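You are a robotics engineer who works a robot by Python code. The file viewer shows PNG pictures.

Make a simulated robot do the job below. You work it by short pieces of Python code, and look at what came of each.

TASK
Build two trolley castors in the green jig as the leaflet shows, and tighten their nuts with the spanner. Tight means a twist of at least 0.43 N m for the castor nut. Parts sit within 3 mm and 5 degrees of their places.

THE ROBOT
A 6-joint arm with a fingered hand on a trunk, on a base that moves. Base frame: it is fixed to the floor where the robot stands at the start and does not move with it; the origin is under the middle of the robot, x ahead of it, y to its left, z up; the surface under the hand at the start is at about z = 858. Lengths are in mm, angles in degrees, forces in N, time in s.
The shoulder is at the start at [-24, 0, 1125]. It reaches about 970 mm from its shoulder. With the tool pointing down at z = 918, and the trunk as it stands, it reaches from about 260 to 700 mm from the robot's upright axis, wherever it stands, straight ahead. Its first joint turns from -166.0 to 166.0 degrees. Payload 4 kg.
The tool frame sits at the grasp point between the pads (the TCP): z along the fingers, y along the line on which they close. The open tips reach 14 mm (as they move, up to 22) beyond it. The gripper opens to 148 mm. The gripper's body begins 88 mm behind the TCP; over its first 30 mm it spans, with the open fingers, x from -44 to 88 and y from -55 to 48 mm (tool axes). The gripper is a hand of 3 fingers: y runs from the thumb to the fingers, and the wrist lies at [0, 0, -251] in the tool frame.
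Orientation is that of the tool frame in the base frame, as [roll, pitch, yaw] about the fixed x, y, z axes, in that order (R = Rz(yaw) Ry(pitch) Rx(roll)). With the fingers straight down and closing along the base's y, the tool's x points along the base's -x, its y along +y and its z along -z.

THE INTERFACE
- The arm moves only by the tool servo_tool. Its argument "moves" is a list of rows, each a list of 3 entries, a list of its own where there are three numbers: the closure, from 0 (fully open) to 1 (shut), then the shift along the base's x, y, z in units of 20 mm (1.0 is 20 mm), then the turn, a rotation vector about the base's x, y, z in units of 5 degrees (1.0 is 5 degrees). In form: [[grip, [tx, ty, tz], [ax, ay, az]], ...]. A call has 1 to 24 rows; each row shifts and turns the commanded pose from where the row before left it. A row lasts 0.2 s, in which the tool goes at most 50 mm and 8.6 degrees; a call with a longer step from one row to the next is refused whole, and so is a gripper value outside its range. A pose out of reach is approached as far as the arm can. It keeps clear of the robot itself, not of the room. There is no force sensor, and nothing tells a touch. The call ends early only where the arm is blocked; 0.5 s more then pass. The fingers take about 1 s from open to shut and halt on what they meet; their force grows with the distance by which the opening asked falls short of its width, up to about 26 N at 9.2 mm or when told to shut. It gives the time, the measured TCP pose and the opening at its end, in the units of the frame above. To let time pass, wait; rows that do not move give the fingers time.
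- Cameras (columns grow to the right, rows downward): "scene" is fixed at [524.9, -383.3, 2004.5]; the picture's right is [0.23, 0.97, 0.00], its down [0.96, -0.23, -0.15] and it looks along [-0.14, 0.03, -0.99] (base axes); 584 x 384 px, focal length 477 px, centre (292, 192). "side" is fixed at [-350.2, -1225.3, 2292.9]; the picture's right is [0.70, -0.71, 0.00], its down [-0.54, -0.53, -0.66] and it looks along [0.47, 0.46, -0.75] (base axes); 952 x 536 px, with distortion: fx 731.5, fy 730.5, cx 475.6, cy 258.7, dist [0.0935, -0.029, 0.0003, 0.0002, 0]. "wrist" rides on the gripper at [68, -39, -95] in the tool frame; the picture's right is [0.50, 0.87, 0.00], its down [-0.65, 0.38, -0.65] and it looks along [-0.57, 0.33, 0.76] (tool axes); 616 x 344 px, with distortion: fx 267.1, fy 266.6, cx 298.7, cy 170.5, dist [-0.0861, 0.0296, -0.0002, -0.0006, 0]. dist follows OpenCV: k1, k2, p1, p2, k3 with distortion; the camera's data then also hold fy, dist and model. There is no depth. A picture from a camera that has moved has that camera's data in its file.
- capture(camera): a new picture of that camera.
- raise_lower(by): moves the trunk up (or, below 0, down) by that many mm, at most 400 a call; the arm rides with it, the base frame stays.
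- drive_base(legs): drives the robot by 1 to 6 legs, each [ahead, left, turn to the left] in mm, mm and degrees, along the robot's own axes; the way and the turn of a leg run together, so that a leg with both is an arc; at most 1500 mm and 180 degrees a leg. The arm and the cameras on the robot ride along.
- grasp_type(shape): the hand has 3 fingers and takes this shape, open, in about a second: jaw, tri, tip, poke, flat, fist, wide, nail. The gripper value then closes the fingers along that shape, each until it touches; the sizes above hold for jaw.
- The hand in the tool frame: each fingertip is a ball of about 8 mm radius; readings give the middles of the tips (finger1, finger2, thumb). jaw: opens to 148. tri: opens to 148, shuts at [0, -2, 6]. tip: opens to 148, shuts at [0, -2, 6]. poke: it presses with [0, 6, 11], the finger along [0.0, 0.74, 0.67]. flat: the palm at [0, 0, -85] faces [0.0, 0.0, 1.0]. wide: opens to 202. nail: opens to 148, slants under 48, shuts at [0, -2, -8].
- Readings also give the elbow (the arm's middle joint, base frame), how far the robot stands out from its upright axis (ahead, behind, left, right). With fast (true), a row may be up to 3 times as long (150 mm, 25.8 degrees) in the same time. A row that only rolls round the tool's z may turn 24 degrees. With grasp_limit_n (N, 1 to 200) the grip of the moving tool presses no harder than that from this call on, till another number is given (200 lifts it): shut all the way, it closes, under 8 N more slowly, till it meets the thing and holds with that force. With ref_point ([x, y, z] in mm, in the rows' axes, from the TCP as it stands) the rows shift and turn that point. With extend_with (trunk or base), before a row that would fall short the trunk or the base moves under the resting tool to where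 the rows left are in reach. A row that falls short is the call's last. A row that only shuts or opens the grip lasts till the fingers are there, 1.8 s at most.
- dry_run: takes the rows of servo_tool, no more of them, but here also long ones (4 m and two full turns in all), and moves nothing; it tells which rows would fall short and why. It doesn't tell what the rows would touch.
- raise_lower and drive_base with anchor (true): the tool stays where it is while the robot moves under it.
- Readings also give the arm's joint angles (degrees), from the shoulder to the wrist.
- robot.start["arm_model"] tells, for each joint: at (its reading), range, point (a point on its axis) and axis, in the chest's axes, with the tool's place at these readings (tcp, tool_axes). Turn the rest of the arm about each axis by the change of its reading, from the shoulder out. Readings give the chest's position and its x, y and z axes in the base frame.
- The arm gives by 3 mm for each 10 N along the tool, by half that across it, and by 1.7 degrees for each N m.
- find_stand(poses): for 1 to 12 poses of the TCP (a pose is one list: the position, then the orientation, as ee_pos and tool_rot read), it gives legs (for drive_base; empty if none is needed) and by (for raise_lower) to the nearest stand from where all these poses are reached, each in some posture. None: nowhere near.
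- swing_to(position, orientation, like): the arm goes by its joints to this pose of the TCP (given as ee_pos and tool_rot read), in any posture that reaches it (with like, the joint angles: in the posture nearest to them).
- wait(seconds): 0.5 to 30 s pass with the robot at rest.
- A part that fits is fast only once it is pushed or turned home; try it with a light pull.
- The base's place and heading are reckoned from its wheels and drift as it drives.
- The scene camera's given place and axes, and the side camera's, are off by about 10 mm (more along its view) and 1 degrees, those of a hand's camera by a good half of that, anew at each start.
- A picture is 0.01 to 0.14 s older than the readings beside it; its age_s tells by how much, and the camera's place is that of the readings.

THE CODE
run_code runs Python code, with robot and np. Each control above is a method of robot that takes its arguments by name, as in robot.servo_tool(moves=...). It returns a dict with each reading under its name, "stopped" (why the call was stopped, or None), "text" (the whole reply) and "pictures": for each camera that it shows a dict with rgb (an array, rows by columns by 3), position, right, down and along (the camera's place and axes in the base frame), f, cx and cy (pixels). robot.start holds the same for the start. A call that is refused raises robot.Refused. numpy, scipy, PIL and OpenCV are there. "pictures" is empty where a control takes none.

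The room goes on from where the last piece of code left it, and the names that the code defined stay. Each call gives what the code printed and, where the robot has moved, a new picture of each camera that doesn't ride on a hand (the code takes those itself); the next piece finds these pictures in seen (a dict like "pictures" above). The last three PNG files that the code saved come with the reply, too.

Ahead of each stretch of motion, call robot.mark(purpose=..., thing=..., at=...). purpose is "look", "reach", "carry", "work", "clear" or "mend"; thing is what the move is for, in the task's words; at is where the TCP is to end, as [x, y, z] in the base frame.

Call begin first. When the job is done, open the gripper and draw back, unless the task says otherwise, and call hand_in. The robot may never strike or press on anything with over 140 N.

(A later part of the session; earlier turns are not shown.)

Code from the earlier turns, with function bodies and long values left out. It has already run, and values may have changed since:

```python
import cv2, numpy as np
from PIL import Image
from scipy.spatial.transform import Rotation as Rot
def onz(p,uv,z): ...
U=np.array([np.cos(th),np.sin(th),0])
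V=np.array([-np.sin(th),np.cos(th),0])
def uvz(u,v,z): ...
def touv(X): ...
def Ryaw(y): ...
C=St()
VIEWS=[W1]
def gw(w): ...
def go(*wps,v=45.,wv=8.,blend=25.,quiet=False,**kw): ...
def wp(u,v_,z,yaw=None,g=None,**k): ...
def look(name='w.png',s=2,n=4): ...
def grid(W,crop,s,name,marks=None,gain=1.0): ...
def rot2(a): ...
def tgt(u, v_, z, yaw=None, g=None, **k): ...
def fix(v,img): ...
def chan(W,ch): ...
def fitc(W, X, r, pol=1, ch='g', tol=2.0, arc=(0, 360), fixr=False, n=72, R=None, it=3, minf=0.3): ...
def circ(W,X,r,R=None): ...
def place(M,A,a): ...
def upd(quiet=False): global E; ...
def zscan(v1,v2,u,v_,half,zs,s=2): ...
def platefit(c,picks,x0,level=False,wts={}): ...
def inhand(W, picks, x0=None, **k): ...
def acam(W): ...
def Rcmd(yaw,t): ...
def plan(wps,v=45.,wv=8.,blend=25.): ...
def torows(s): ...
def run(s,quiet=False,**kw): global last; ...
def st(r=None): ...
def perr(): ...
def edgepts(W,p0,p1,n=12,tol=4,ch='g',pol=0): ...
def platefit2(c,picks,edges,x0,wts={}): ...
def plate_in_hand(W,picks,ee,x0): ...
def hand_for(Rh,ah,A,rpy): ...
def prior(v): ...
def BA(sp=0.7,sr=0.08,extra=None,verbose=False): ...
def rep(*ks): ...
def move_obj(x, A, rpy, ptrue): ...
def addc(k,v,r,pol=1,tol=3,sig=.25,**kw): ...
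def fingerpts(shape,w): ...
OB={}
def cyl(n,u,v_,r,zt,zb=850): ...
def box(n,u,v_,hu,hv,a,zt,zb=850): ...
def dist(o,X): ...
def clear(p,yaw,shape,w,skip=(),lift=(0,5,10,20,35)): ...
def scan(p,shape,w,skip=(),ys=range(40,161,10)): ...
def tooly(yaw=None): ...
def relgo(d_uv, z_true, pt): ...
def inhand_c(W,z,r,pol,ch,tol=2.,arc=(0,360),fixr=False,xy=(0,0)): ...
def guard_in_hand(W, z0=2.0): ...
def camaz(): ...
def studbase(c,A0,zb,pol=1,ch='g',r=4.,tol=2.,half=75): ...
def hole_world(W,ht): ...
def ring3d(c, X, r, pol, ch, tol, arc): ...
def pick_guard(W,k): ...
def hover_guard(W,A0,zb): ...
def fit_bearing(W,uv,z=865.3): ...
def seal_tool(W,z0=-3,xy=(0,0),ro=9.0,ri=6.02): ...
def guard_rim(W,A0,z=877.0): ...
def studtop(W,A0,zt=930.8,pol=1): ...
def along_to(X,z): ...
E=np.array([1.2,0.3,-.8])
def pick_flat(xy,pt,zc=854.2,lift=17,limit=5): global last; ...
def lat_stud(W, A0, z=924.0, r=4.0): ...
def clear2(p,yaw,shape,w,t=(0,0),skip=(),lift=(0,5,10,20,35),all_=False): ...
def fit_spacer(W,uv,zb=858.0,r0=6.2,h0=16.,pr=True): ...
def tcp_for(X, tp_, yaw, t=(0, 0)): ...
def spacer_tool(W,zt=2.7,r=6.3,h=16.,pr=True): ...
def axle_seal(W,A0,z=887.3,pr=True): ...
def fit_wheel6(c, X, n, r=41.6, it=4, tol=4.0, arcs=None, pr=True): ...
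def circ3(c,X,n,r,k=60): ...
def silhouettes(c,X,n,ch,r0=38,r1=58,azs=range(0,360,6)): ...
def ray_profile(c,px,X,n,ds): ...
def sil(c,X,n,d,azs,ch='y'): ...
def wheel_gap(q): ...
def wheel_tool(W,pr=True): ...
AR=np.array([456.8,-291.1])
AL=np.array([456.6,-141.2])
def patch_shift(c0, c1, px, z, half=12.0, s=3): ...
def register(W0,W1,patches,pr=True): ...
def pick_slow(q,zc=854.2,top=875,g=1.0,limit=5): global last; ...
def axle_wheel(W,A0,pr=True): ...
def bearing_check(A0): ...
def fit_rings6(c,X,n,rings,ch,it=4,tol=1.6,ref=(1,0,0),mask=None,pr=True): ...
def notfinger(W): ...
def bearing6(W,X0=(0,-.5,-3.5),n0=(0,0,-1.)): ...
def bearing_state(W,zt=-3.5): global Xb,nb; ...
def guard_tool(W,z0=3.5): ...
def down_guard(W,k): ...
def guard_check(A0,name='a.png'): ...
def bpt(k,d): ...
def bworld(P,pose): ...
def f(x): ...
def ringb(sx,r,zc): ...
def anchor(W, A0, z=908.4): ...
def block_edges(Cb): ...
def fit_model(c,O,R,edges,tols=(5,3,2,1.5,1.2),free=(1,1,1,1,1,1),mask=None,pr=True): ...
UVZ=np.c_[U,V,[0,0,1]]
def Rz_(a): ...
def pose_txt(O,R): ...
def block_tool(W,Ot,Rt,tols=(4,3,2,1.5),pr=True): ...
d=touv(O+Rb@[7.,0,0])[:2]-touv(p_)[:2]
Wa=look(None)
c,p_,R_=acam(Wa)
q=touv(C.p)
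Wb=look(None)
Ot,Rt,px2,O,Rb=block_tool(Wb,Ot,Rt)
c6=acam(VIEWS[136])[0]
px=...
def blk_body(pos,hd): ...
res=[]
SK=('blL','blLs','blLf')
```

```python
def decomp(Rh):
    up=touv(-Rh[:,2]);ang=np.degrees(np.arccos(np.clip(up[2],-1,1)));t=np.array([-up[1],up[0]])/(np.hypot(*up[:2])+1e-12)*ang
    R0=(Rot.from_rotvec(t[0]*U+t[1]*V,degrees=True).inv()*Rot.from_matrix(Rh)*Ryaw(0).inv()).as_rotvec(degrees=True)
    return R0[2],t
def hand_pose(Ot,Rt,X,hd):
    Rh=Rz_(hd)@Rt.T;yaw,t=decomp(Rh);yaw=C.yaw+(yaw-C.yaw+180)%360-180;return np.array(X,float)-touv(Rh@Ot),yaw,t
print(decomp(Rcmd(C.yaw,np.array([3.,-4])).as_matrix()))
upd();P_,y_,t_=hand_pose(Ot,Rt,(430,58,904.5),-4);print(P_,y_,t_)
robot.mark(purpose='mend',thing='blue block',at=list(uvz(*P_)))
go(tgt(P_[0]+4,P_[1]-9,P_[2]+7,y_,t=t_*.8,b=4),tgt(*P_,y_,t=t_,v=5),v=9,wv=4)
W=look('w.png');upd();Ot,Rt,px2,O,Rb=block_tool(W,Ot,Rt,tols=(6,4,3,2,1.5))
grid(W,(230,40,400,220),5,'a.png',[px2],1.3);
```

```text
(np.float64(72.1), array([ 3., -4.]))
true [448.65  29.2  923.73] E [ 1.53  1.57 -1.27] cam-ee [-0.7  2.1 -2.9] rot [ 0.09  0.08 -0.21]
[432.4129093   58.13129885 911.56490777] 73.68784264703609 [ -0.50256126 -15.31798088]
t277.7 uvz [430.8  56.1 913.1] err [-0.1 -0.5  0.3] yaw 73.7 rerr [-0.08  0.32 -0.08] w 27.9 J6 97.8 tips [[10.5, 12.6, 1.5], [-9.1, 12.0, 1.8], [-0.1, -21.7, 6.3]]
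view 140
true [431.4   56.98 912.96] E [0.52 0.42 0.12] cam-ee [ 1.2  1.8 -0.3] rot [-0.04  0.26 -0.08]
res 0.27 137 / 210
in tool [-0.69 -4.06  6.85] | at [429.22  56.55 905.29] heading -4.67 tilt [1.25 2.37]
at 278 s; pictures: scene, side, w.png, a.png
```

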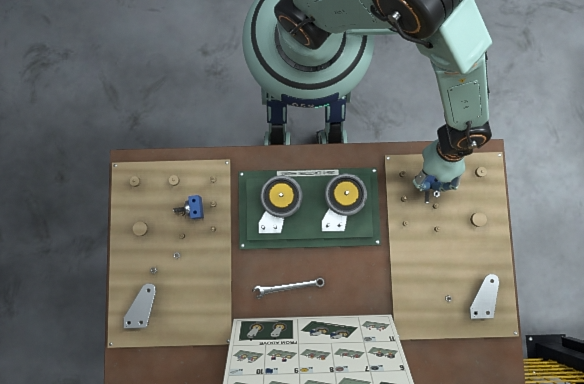

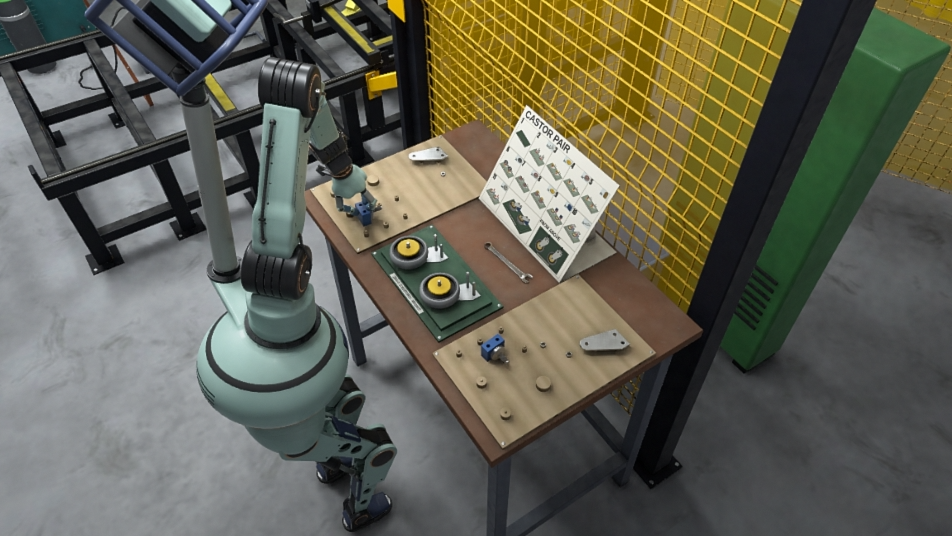

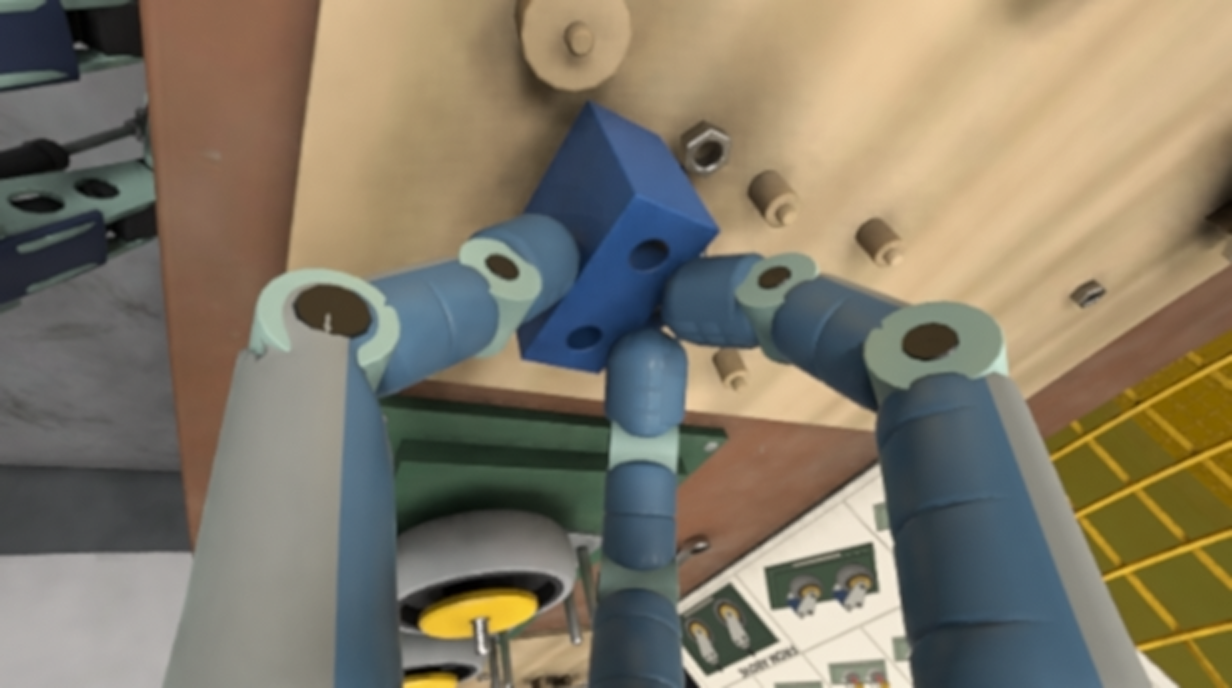

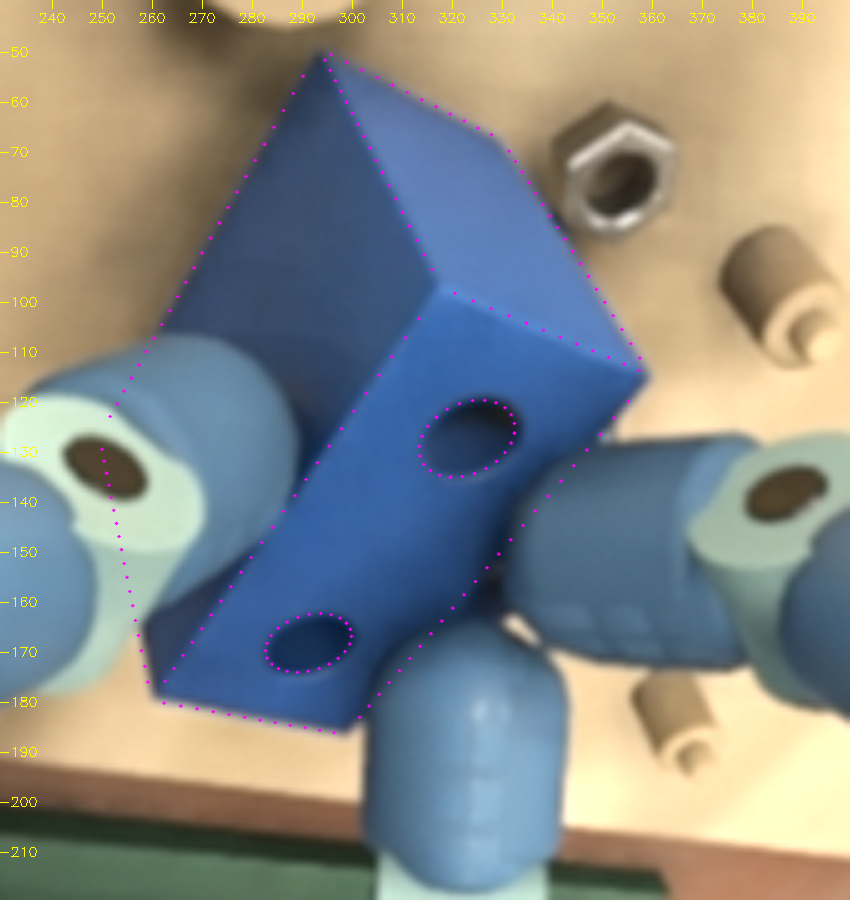

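```python
q=touv(C.p)
go(wp(q[0]+.3,q[1]+.8,q[2]-6.3,v=3),quiet=True)
go(dict(g=gw(60)),quiet=True)
go(tgt(439.6,56.5,902,73.6,t=(0,0),v=6),wv=5)
W=look('w.png');upd();c,p_,R_=acam(W)
O,Rb,px=fit_model(c,uvz(428.5,57.5,899.6),Rz_(-4.6),block_edges,tols=(7,5,3,2,1.5));print(pose_txt(O,Rb))
grid(W,(230,50,400,220),5,'a.png',[px],1.3);
```

```text
t280.9 uvz [441.  57. 901.] err [ 2.   0.9 -0.9] yaw 73.6 rerr [-0.2   0.02  0.2 ] w 59.9 J6 53.3 tips [[32.0, 19.1, 6.3], [-32.4, 18.8, 6.0], [0.3, -38.1, 6.3]]
view 141
true [441.37  57.5  900.92] E [ 2.29  1.42 -0.96] cam-ee [ 0.7  1.  -0.2] rot [-0.15 -0.11  0.07]
res 0.16 176 / 210
at [428.51  58.36 899.97] heading -4.88 tilt [-0.1   0.49]
at 281 s; pictures: scene, side, w.png, a.png
```

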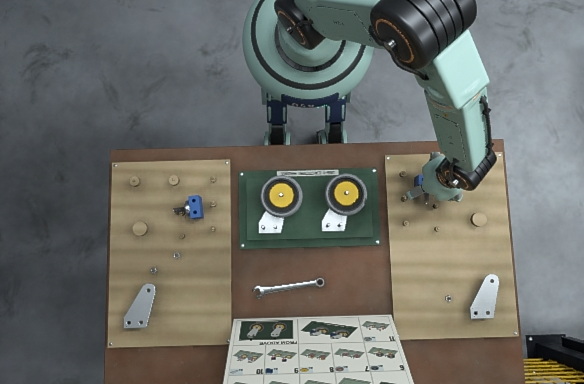

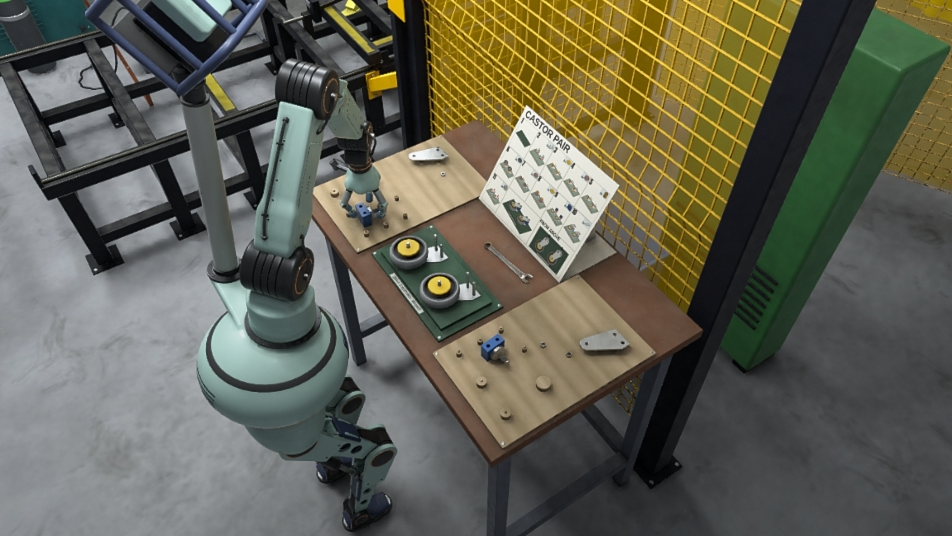

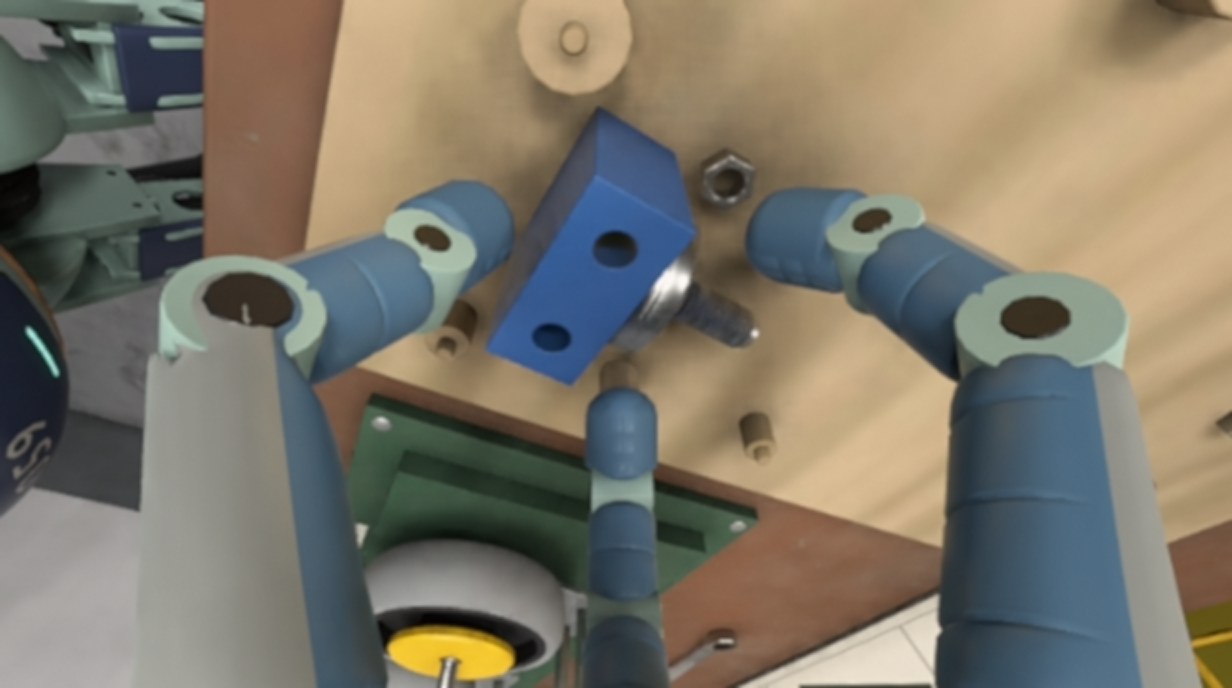

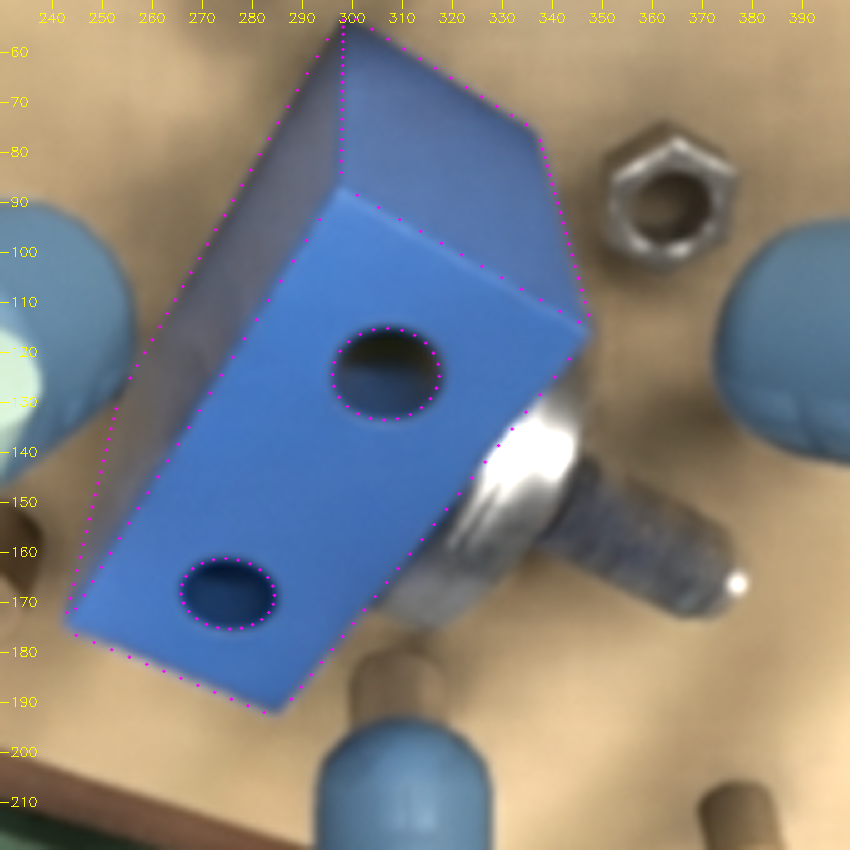

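```python
d=touv(O+Rb@[10.2,0,0])[:2]-touv(p_)[:2];q=touv(C.p)+np.r_[d*.7,0]
go(wp(q[0],q[1],893,73.4,gw(56),v=5,b=1),wp(q[0],q[1],884.6,73.4,gw(56),v=4),quiet=True);Wa=look(None);upd();c,p_,R_=acam(Wa)
Ot,Rt,px,O,Rb=block_tool(Wa,R_.T@(O-p_),R_.T@Rb)
if abs(Ot[0])<2.2 and abs(Ot[1]+10.2)<2.5 and -17.5<Ot[2]<-14.3:
    go(dict(g=gw(34)));last=robot.wait(seconds=.5);st();Wb=look(None);Ot,Rt,px2,O,Rb=block_tool(Wb,Ot,Rt)
    Image.fromarray(np.hstack([grid(W_,(220,60,400,240),4.2,None,[m],1.3) for W_,m in((Wa,px),(Wb,px2))])).save('a.png')
```

```text
view 142
true [439.75  56.7  882.46] E [ 2.56  0.63 -2.14] cam-ee [ 0.8  1.9 -0.7] rot [-0.12 -0.11 -0.19]
res 0.21 172 / 210
in tool [  0.51 -11.48 -16.51] | at [428.33  58.26 898.94] heading -4.72 tilt [0.04 0.38]
t283.6 uvz [439.4  55.9 882.5] err [ 2.2 -0.2 -2.1] yaw 73.4 rerr [-0.22 -0.18 -0.2 ] w 42.2 J6 54.7 tips [[20.3, 14.8, 5.0], [-20.0, 13.1, 4.0], [-0.1, -27.8, 5.4]]
t284.1 uvz [439.4  55.9 882.6] err [ 2.2 -0.2 -2. ] yaw 73.4 rerr [-0.22 -0.18 -0.2 ] w 42.2 J6 54.7 tips [[20.3, 14.8, 5.0], [-20.0, 13.1, 4.0], [-0.1, -29.0, 5.1]]
view 143
res 0.21 153 / 210
in tool [  1.24 -12.91 -17.35] | at [427.06  59.2  899.55] heading 0.53 tilt [-0.19 -2.03]
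at 284 s; pictures: scene, side, a.png
```

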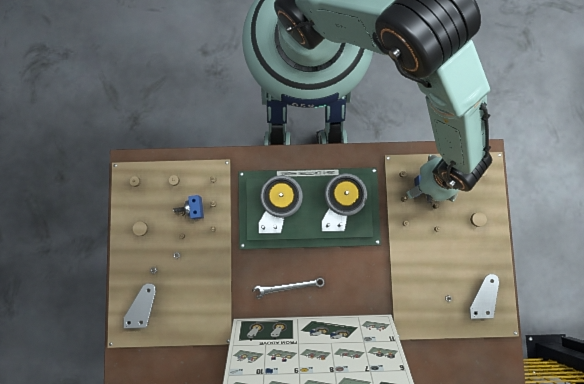

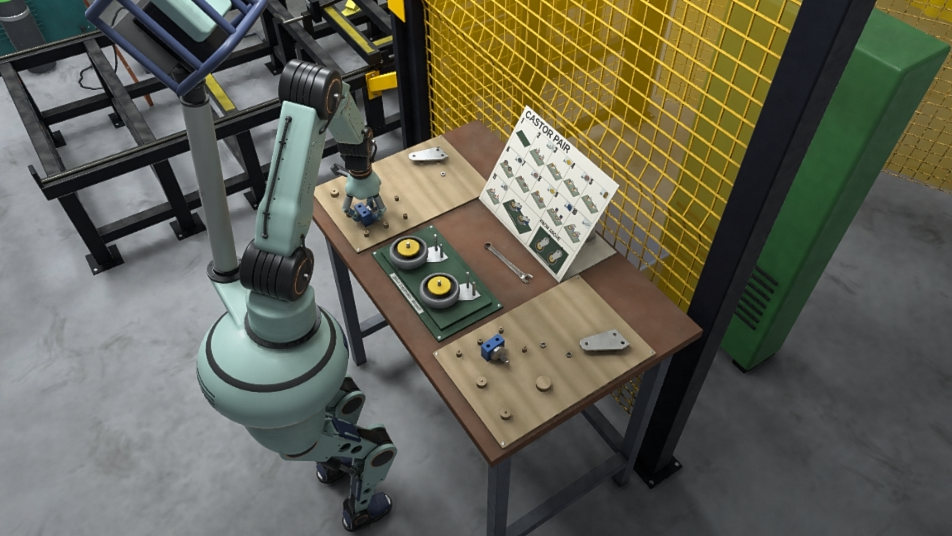

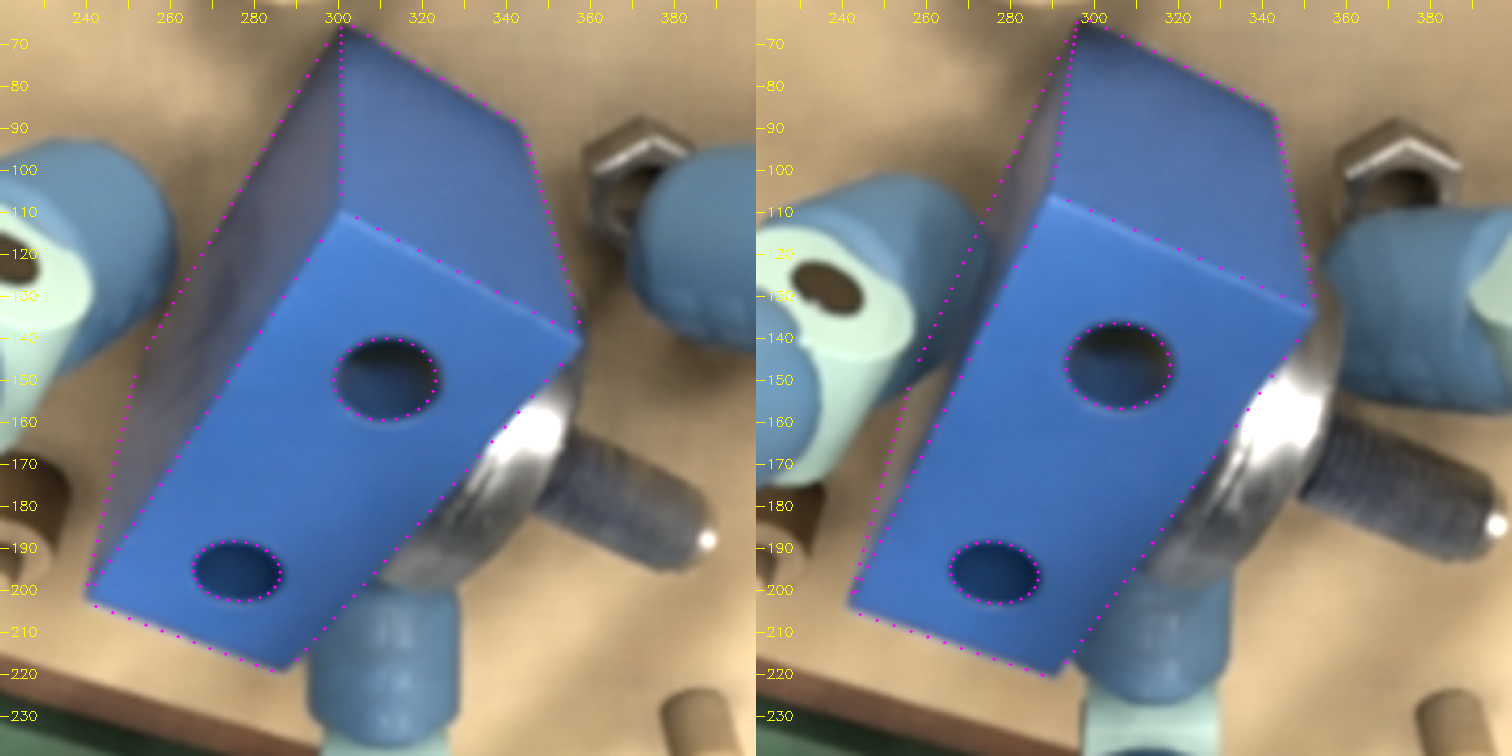

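```python
robot.mark(purpose='carry',thing='blue block',at=list(uvz(AL[0]+84,AL[1]-30,924)))
q=touv(C.p)
go(wp(q[0],q[1],890,v=3.5,b=.1),wp(q[0],q[1],901,v=7));Wb=look(None);Ot,Rt,px2,O,Rb=block_tool(Wb,Ot,Rt)
grid(Wb,(220,50,400,240),5,'a.png',[px2],1.3);
```

```text
t285.4 uvz [439.2  55.6 900.3] err [ 2.  -0.5 -0.7] yaw 73.4 rerr [-0.23 -0.28 -0.2 ] w 41.8 J6 54.2 tips [[23.0, 13.1, 5.1], [-18.9, 10.6, 3.6], [-0.1, -29.0, 5.1]]
view 144
res 0.28 143 / 210
in tool [  2.92 -13.51 -17.51] | at [426.26  60.11 917.4 ] heading 4.34 tilt [-3.51 -3.28]
at 285 s; pictures: scene, side, a.png
```

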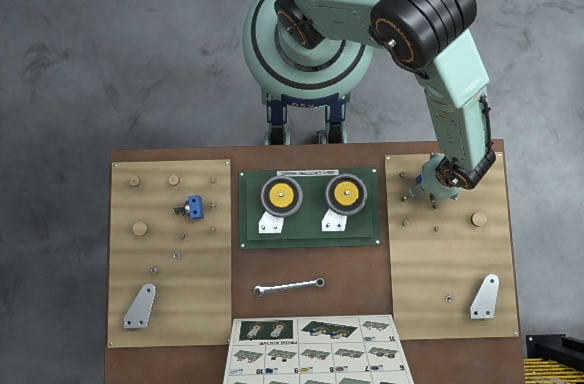

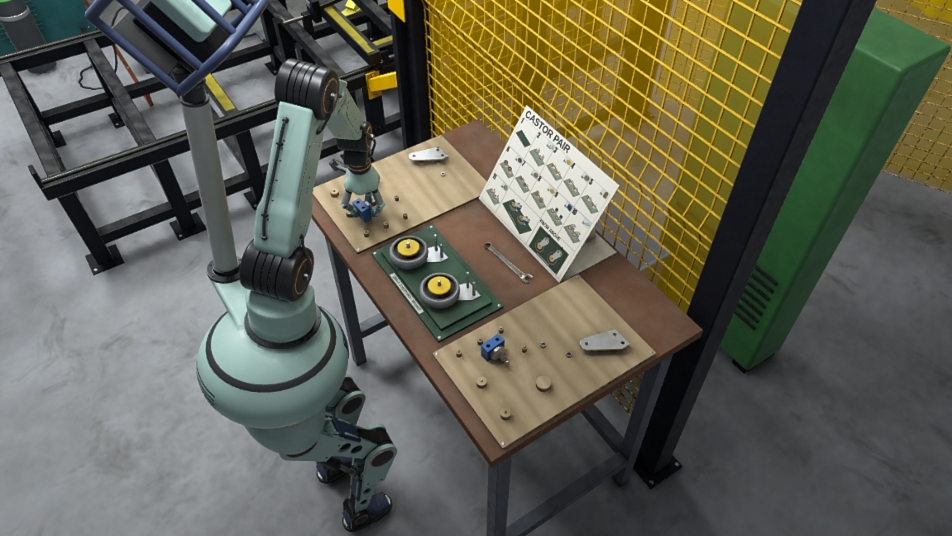

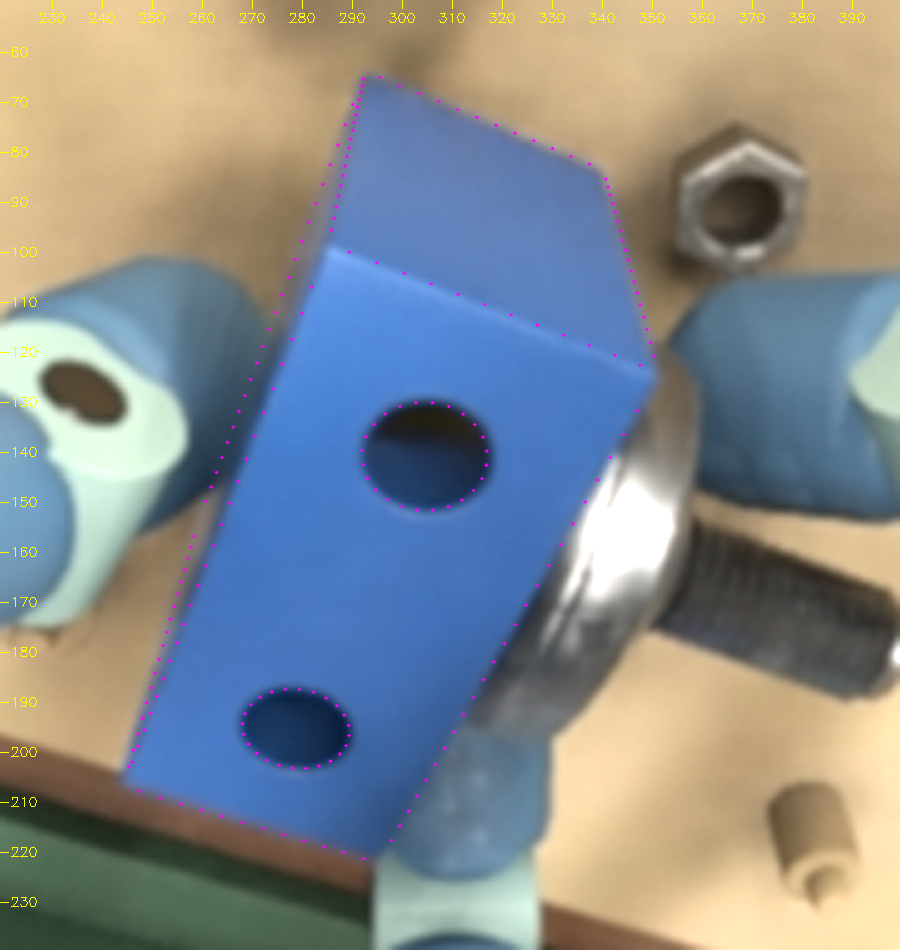

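```python
last=robot.servo_tool(moves=[[C.g,[0,0,0],[0,0,0]]]*2,grasp_limit_n=6);st()
Wb=look(None);Ot,Rt,px2,O,Rb=block_tool(Wb,Ot,Rt)
last=robot.wait(seconds=1.);st()
Wb=look(None);Ot,Rt,px2,O,Rb=block_tool(Wb,Ot,Rt)
grid(Wb,(220,50,400,240),5,'a.png',[px2],1.3);
```

```text
t286.2 uvz [439.1  55.5 900.2] err [ 1.9 -0.6 -0.8] yaw 73.4 rerr [-0.23 -0.28 -0.2 ] w 41.9 J6 54.2 tips [[24.2, 12.7, 4.9], [-20.3, 10.7, 3.9], [0.2, -30.0, 5.8]]
view 145
res 0.27 152 / 210
in tool [  2.28 -13.38 -16.88] | at [426.25  59.33 916.73] heading 5.60 tilt [-1.67 -2.26]
t287.2 uvz [439.1  55.5 900.2] err [ 1.9 -0.6 -0.8] yaw 73.4 rerr [-0.23 -0.28 -0.2 ] w 43.5 J6 54.2 tips [[24.5, 14.7, 4.7], [-21.3, 11.4, 4.9], [0.1, -29.5, 4.6]]
view 146
res 0.26 160 / 210
in tool [  0.9  -11.94 -16.68] | at [427.57  57.84 916.54] heading 5.04 tilt [2.47 0.07]
at 287 s; pictures: scene, side, a.png
```

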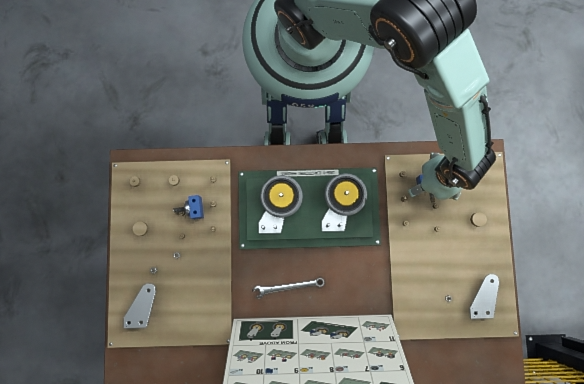

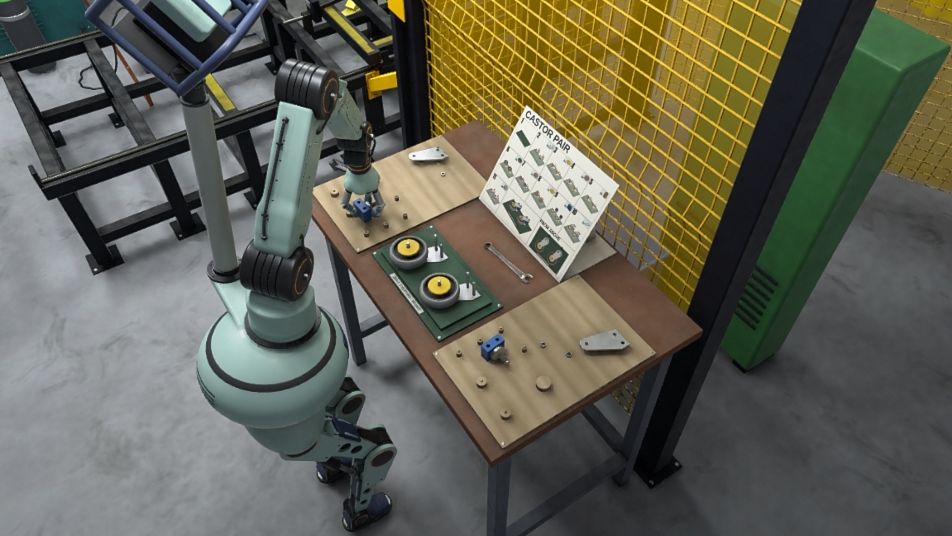

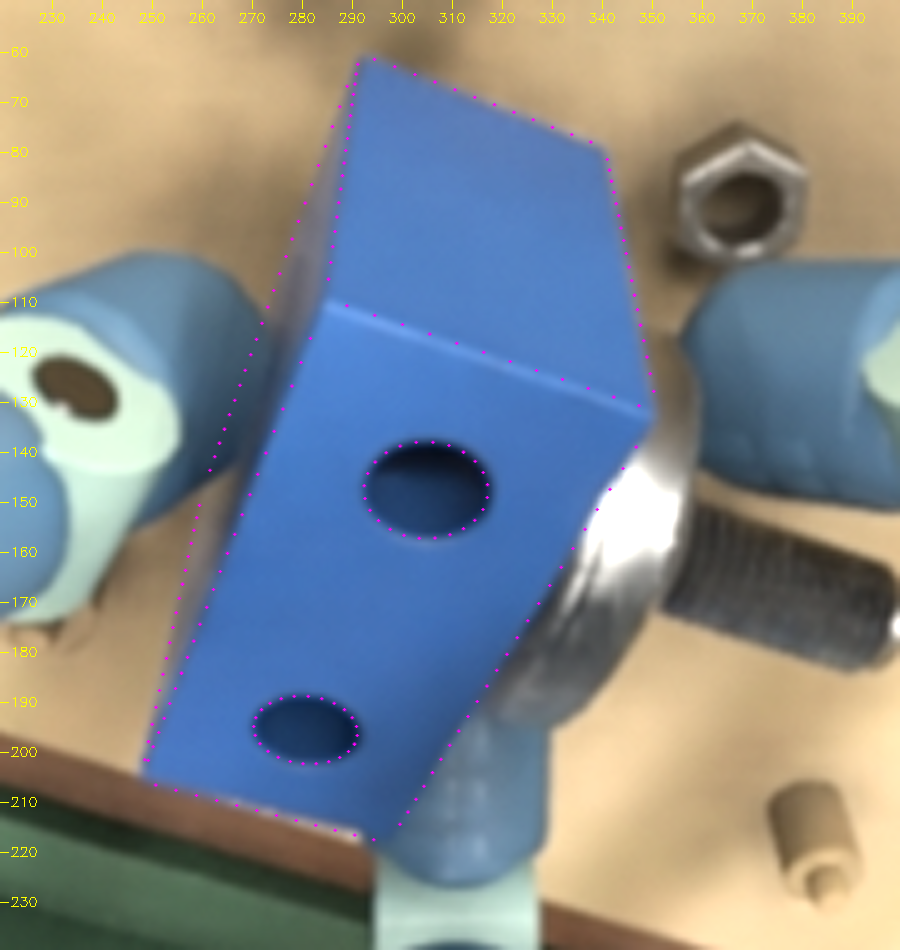

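```python
for k in range(2):
    last=robot.wait(seconds=1.);st()
    Wb=look(None);Ot,Rt,px2,O,Rb=block_tool(Wb,Ot,Rt)
grid(Wb,(220,50,400,240),5,'a.png',[px2],1.3);
```

```text
t288.2 uvz [439.1  55.5 900.2] err [ 1.9 -0.6 -0.8] yaw 73.4 rerr [-0.23 -0.28 -0.2 ] w 43.4 J6 54.2 tips [[24.5, 14.7, 4.7], [-21.3, 11.4, 4.9], [-0.7, -29.7, 5.3]]
view 147
res 0.23 160 / 210
in tool [  0.67 -12.14 -16.53] | at [427.35  57.62 916.39] heading 5.11 tilt [ 3.05 -0.05]
t289.2 uvz [439.1  55.5 900.2] err [ 1.9 -0.6 -0.8] yaw 73.4 rerr [-0.23 -0.28 -0.2 ] w 43.5 J6 54.2 tips [[24.2, 13.6, 5.4], [-22.2, 12.0, 5.0], [0.5, -29.2, 6.9]]
view 148
res 0.21 159 / 210
in tool [ -0.62 -11.52 -15.93] | at [427.85  56.28 915.79] heading 5.51 tilt [5.63 0.69]
at 289 s; pictures: scene, side, a.png
```

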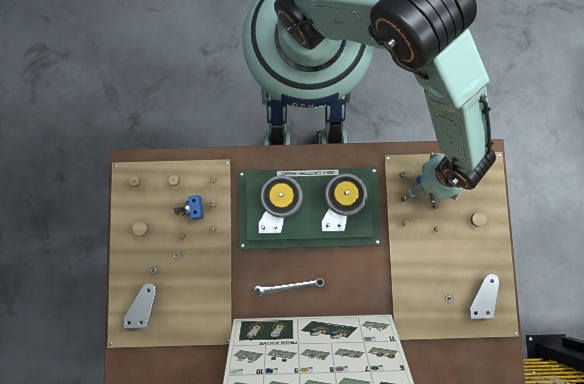

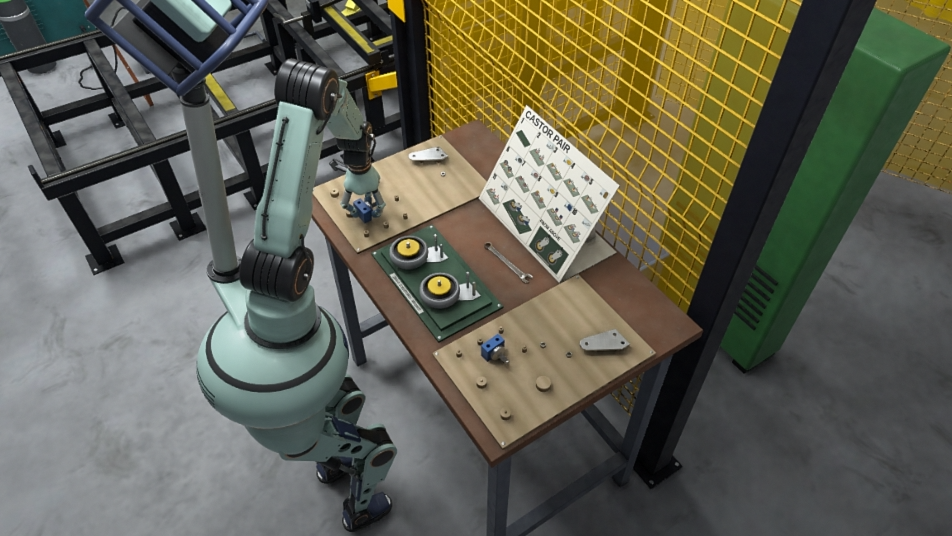

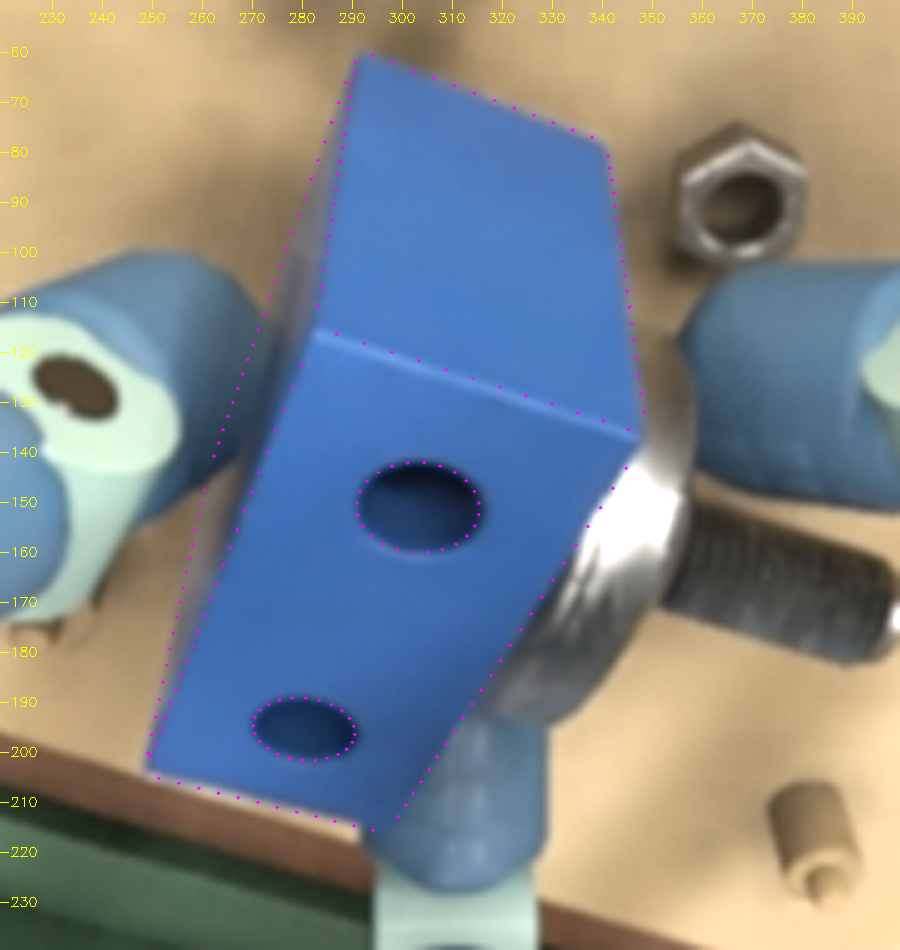

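```python
last=robot.servo_tool(moves=[[C.g,[0,0,0],[0,0,0]]]*3,grasp_limit_n=13);st()
Wb=look(None);Ot,Rt,px2,O,Rb=block_tool(Wb,Ot,Rt)
for k in range(2):
    last=robot.wait(seconds=1.);st()
    Wb=look(None);Ot,Rt,px2,O,Rb=block_tool(Wb,Ot,Rt)
grid(Wb,(220,50,400,240),5,'a.png',[px2],1.3);
```

```text
t289.9 uvz [439.1  55.5 900.2] err [ 1.9 -0.6 -0.8] yaw 73.4 rerr [-0.23 -0.28 -0.2 ] w 41.8 J6 54.2 tips [[24.1, 13.0, 5.1], [-19.3, 10.8, 3.2], [0.3, -28.9, 4.5]]
view 149
res 0.23 155 / 210
in tool [ -0.44 -11.42 -16.29] | at [427.97  56.45 916.15] heading 5.76 tilt [5.27 0.7 ]
t290.9 uvz [439.1  55.5 900.2] err [ 1.9 -0.6 -0.8] yaw 73.4 rerr [-0.23 -0.28 -0.2 ] w 41.5 J6 54.2 tips [[24.1, 13.0, 5.1], [-19.8, 10.4, 4.2], [0.3, -28.9, 4.5]]
view 150
res 0.23 162 / 210
in tool [ -0.7  -11.32 -16.08] | at [428.04  56.18 915.94] heading 5.44 tilt [5.45 0.97]
t291.9 uvz [439.1  55.5 900.2] err [ 1.9 -0.6 -0.8] yaw 73.4 rerr [-0.23 -0.28 -0.2 ] w 40.3 J6 54.2 tips [[24.1, 13.0, 5.1], [-20.1, 9.9, 4.8], [0.3, -28.9, 4.5]]
view 151
res 0.22 165 / 210
in tool [ -1.17 -10.98 -15.76] | at [428.34  55.68 915.62] heading 5.58 tilt [6.83 1.69]
at 292 s; pictures: scene, side, a.png
```

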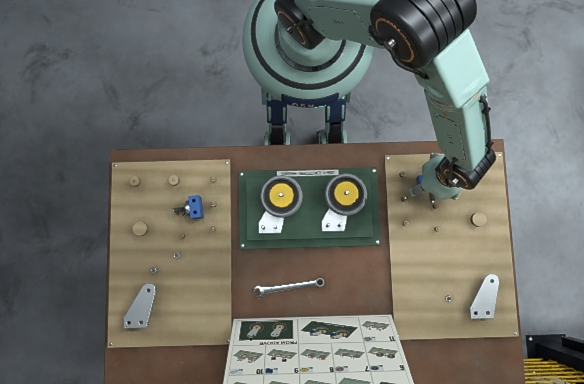

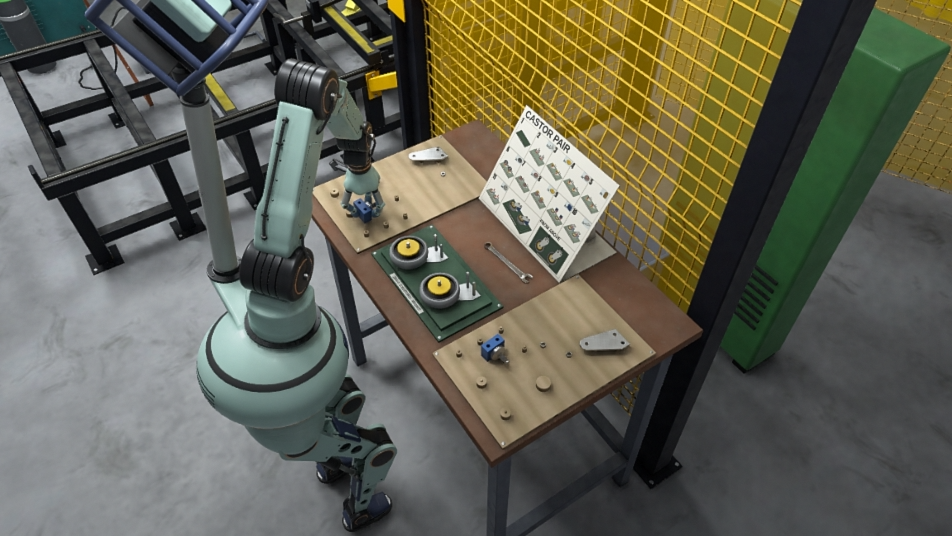

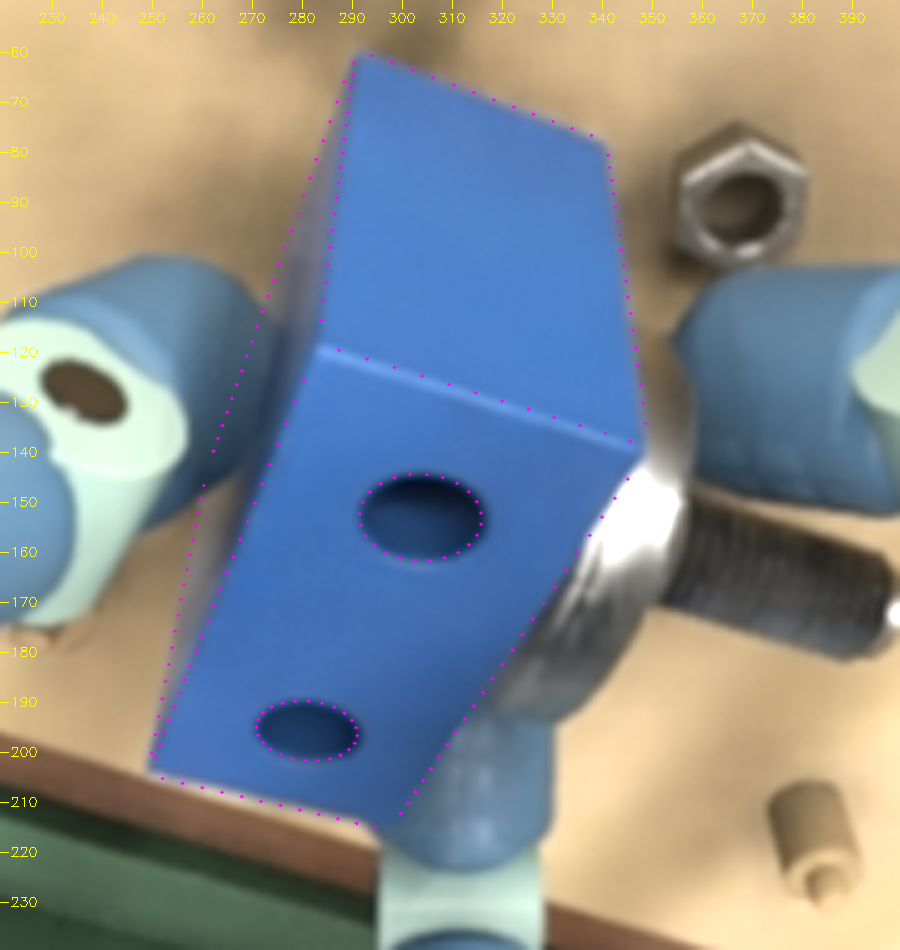

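```python
robot.mark(purpose='mend',thing='blue block',at=list(uvz(437.5,46,881)))
q=touv(C.p)+[-2,-10,0]
go(wp(q[0],q[1],893,v=7,b=2),wp(q[0],q[1],886.5,v=4),quiet=True)
go(wp(q[0],q[1],881,v=1.6),grasp_limit_n=3);upd()
Wb=look(None);c,p_,R_=acam(Wb);O,Rb,px=fit_model(c,np.r_[(p_+R_@Ot)[:2]+1.8*V[:2],899.5],Rz_(5.5),block_edges,tols=(7,5,3,2,1.5));Ot,Rt=R_.T@(O-p_),R_.T@Rb;print(Ot.round(2),pose_txt(O,Rb))
grid(Wb,(220,50,400,240),5,'a.png',[px],1.3);
```

```text
t294.2 uvz [436.7  45.9 881.7] err [ 1.5 -0.2  0.7] yaw 73.4 rerr [-0.32 -0.17 -0.2 ] w 41.8 J6 54.2 tips [[23.5, 15.7, 5.5], [-21.5, 12.5, 5.3], [0.6, -29.1, 6.4]]
true [437.25  47.17 881.86] E [2.05 1.09 0.86] cam-ee [1.1 2.6 0.3] rot [-0.16 -0.04 -0.22]
view 152
res 0.2 156 / 210
[  1.04 -11.1  -17.49] at [426.27  49.24 899.34] heading 4.82 tilt [-0.16  0.56]
at 294 s; pictures: scene, side, a.png
```

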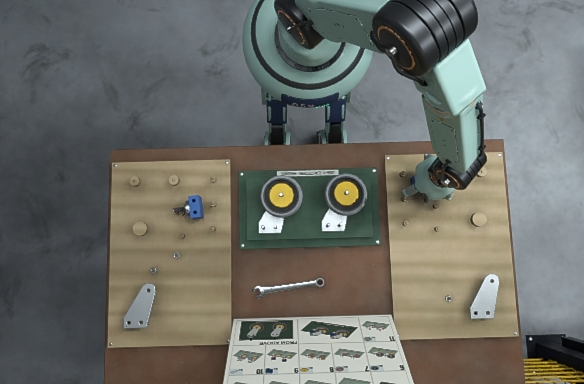

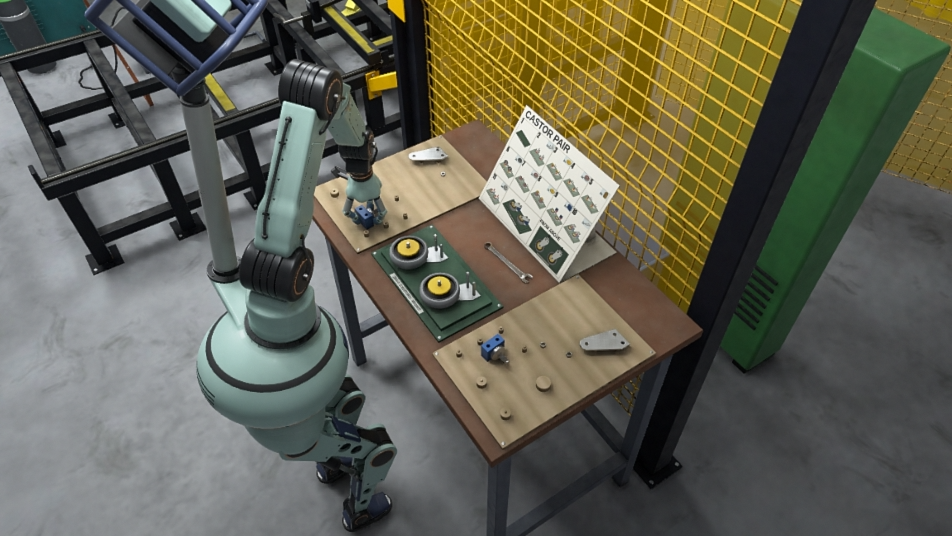

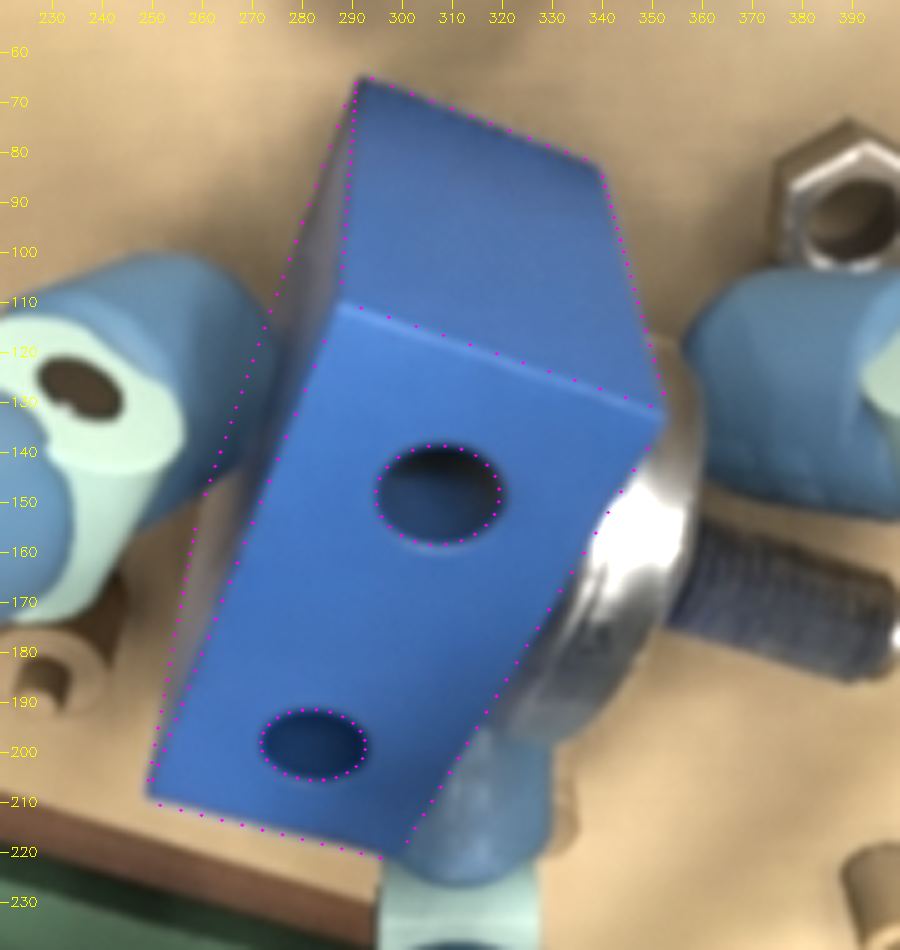

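```python
def castor_edges(Cb):
    t=np.radians(np.arange(0,360,4.));D=np.c_[np.cos(t),np.sin(t),0*t];T=np.c_[-np.sin(t),np.cos(t),0*t]
    near=(D[:,:2]@Cb[:2]/np.linalg.norm(Cb[:2]))
    P=[41.6*D,(27.62*D+[0,0,1.9])[near>.3],(3.1*D+[0,0,22.3])[::5][near[::5]<.2]];TT=[T,T[near>.3],T[::5][near[::5]<.2]]
    return np.vstack(P),np.vstack(TT)
def castor_fix(W,A0,pr=True):
    c,p_,R_=acam(W);O,R,px=fit_model(c,uvz(*A0,908.4),UVZ,castor_edges,tols=(4,2.5,1.5),free=(1,1,1,0,0,0),mask=notfinger(W),pr=pr)
    d=np.r_[A0,908.4]-touv(O)
    if pr:print('anchor',d.round(2))
    return d,px
for v,A0 in((135,AL),(127,AR)):castor_fix(VIEWS[v],A0)
def block_check(A0,name='a.png'):
    global Ot,Rt
    W=look(None);upd(True);Ot,Rt,px,O,Rb=block_tool(W,Ot,Rt,tols=(6,4,3,2,1.5));d,px2=castor_fix(W,A0);c,p_,R_=acam(W)
    hl=touv(O+Rb@[0,14,-41.3])+d;hs=touv(O+Rb@[0,-14,-41.3])+d
    print('L hole off',(hl-np.r_[A0+[72,-16],930.7]).round(2),'S hole off',(hs-np.r_[A0+[72,-44],920.7]).round(2),'E',E.round(1))
    mk=[px,px2,circ(c,uvz(*(np.r_[A0+[72,-16],873.3]-d)),4)[::3],circ(c,uvz(*(np.r_[A0+[72,-44],873.3]-d)),4)[::3]]
    if name:grid(W,(140,0,420,240),4,name,mk,1.3)
    return W,touv(p_)+d
q=touv(C.p)
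go(wp(q[0],q[1],879.8,v=1.2),quiet=True)
last=robot.servo_tool(moves=[[C.g,[0,0,0],[0,0,0]]]*2,grasp_limit_n=14)
robot.mark(purpose='carry',thing='blue block',at=list(uvz(AL[0]+83,AL[1]-30,924)))
Ot=Ot+[0,0,-.8];P_,y_,t_=hand_pose(Ot,Rt,(AL[0]+72,AL[1]-30,982),0);print(P_,y_,t_)
go(wp(q[0],q[1],888,v=6,b=.1),wp(q[0]+4,q[1]-4,950,v=25,b=18),wp(P_[0]-25,P_[1]+45,978,y_,t=t_,b=20),wp(P_[0]-1.3,P_[1]-.5,P_[2]+.8,y_,t=t_,v=18),v=38)
W,pt=block_check(AL)
```

```text
res 0.18 81 / 137
anchor [-0.33 -1.61 -0.15]
res 0.14 87 / 136
anchor [ 0.52 -0.18  0.08]
[ 539.550387   -174.15082504  963.82565487] 68.35787599443151 [-0.05622719 -0.59710042]
t298.5 uvz [ 538.3 -172.9  964.6] err [ 0.   1.7 -0. ] yaw 68.4 rerr [-0.   -0.31 -0.16] w 40.3 J6 16.7 tips [[23.0, 13.2, 4.7], [-18.8, 11.5, 4.4], [-0.2, -28.6, 5.5]]
view 153
res 0.21 165 / 210
in tool [  1.13 -11.84 -19.63] | at [ 527.42 -169.85  984.17] heading 0.90 tilt [-0.44 -1.31]
res 0.13 48 / 136
anchor [-0.63 -1.61  0.63]
L hole off [-1.09 -0.58 12.7 ] S hole off [-0.65 -0.57 22.92] E [0.9 1.6 0.1]
at 298 s; pictures: scene, side, a.png
```

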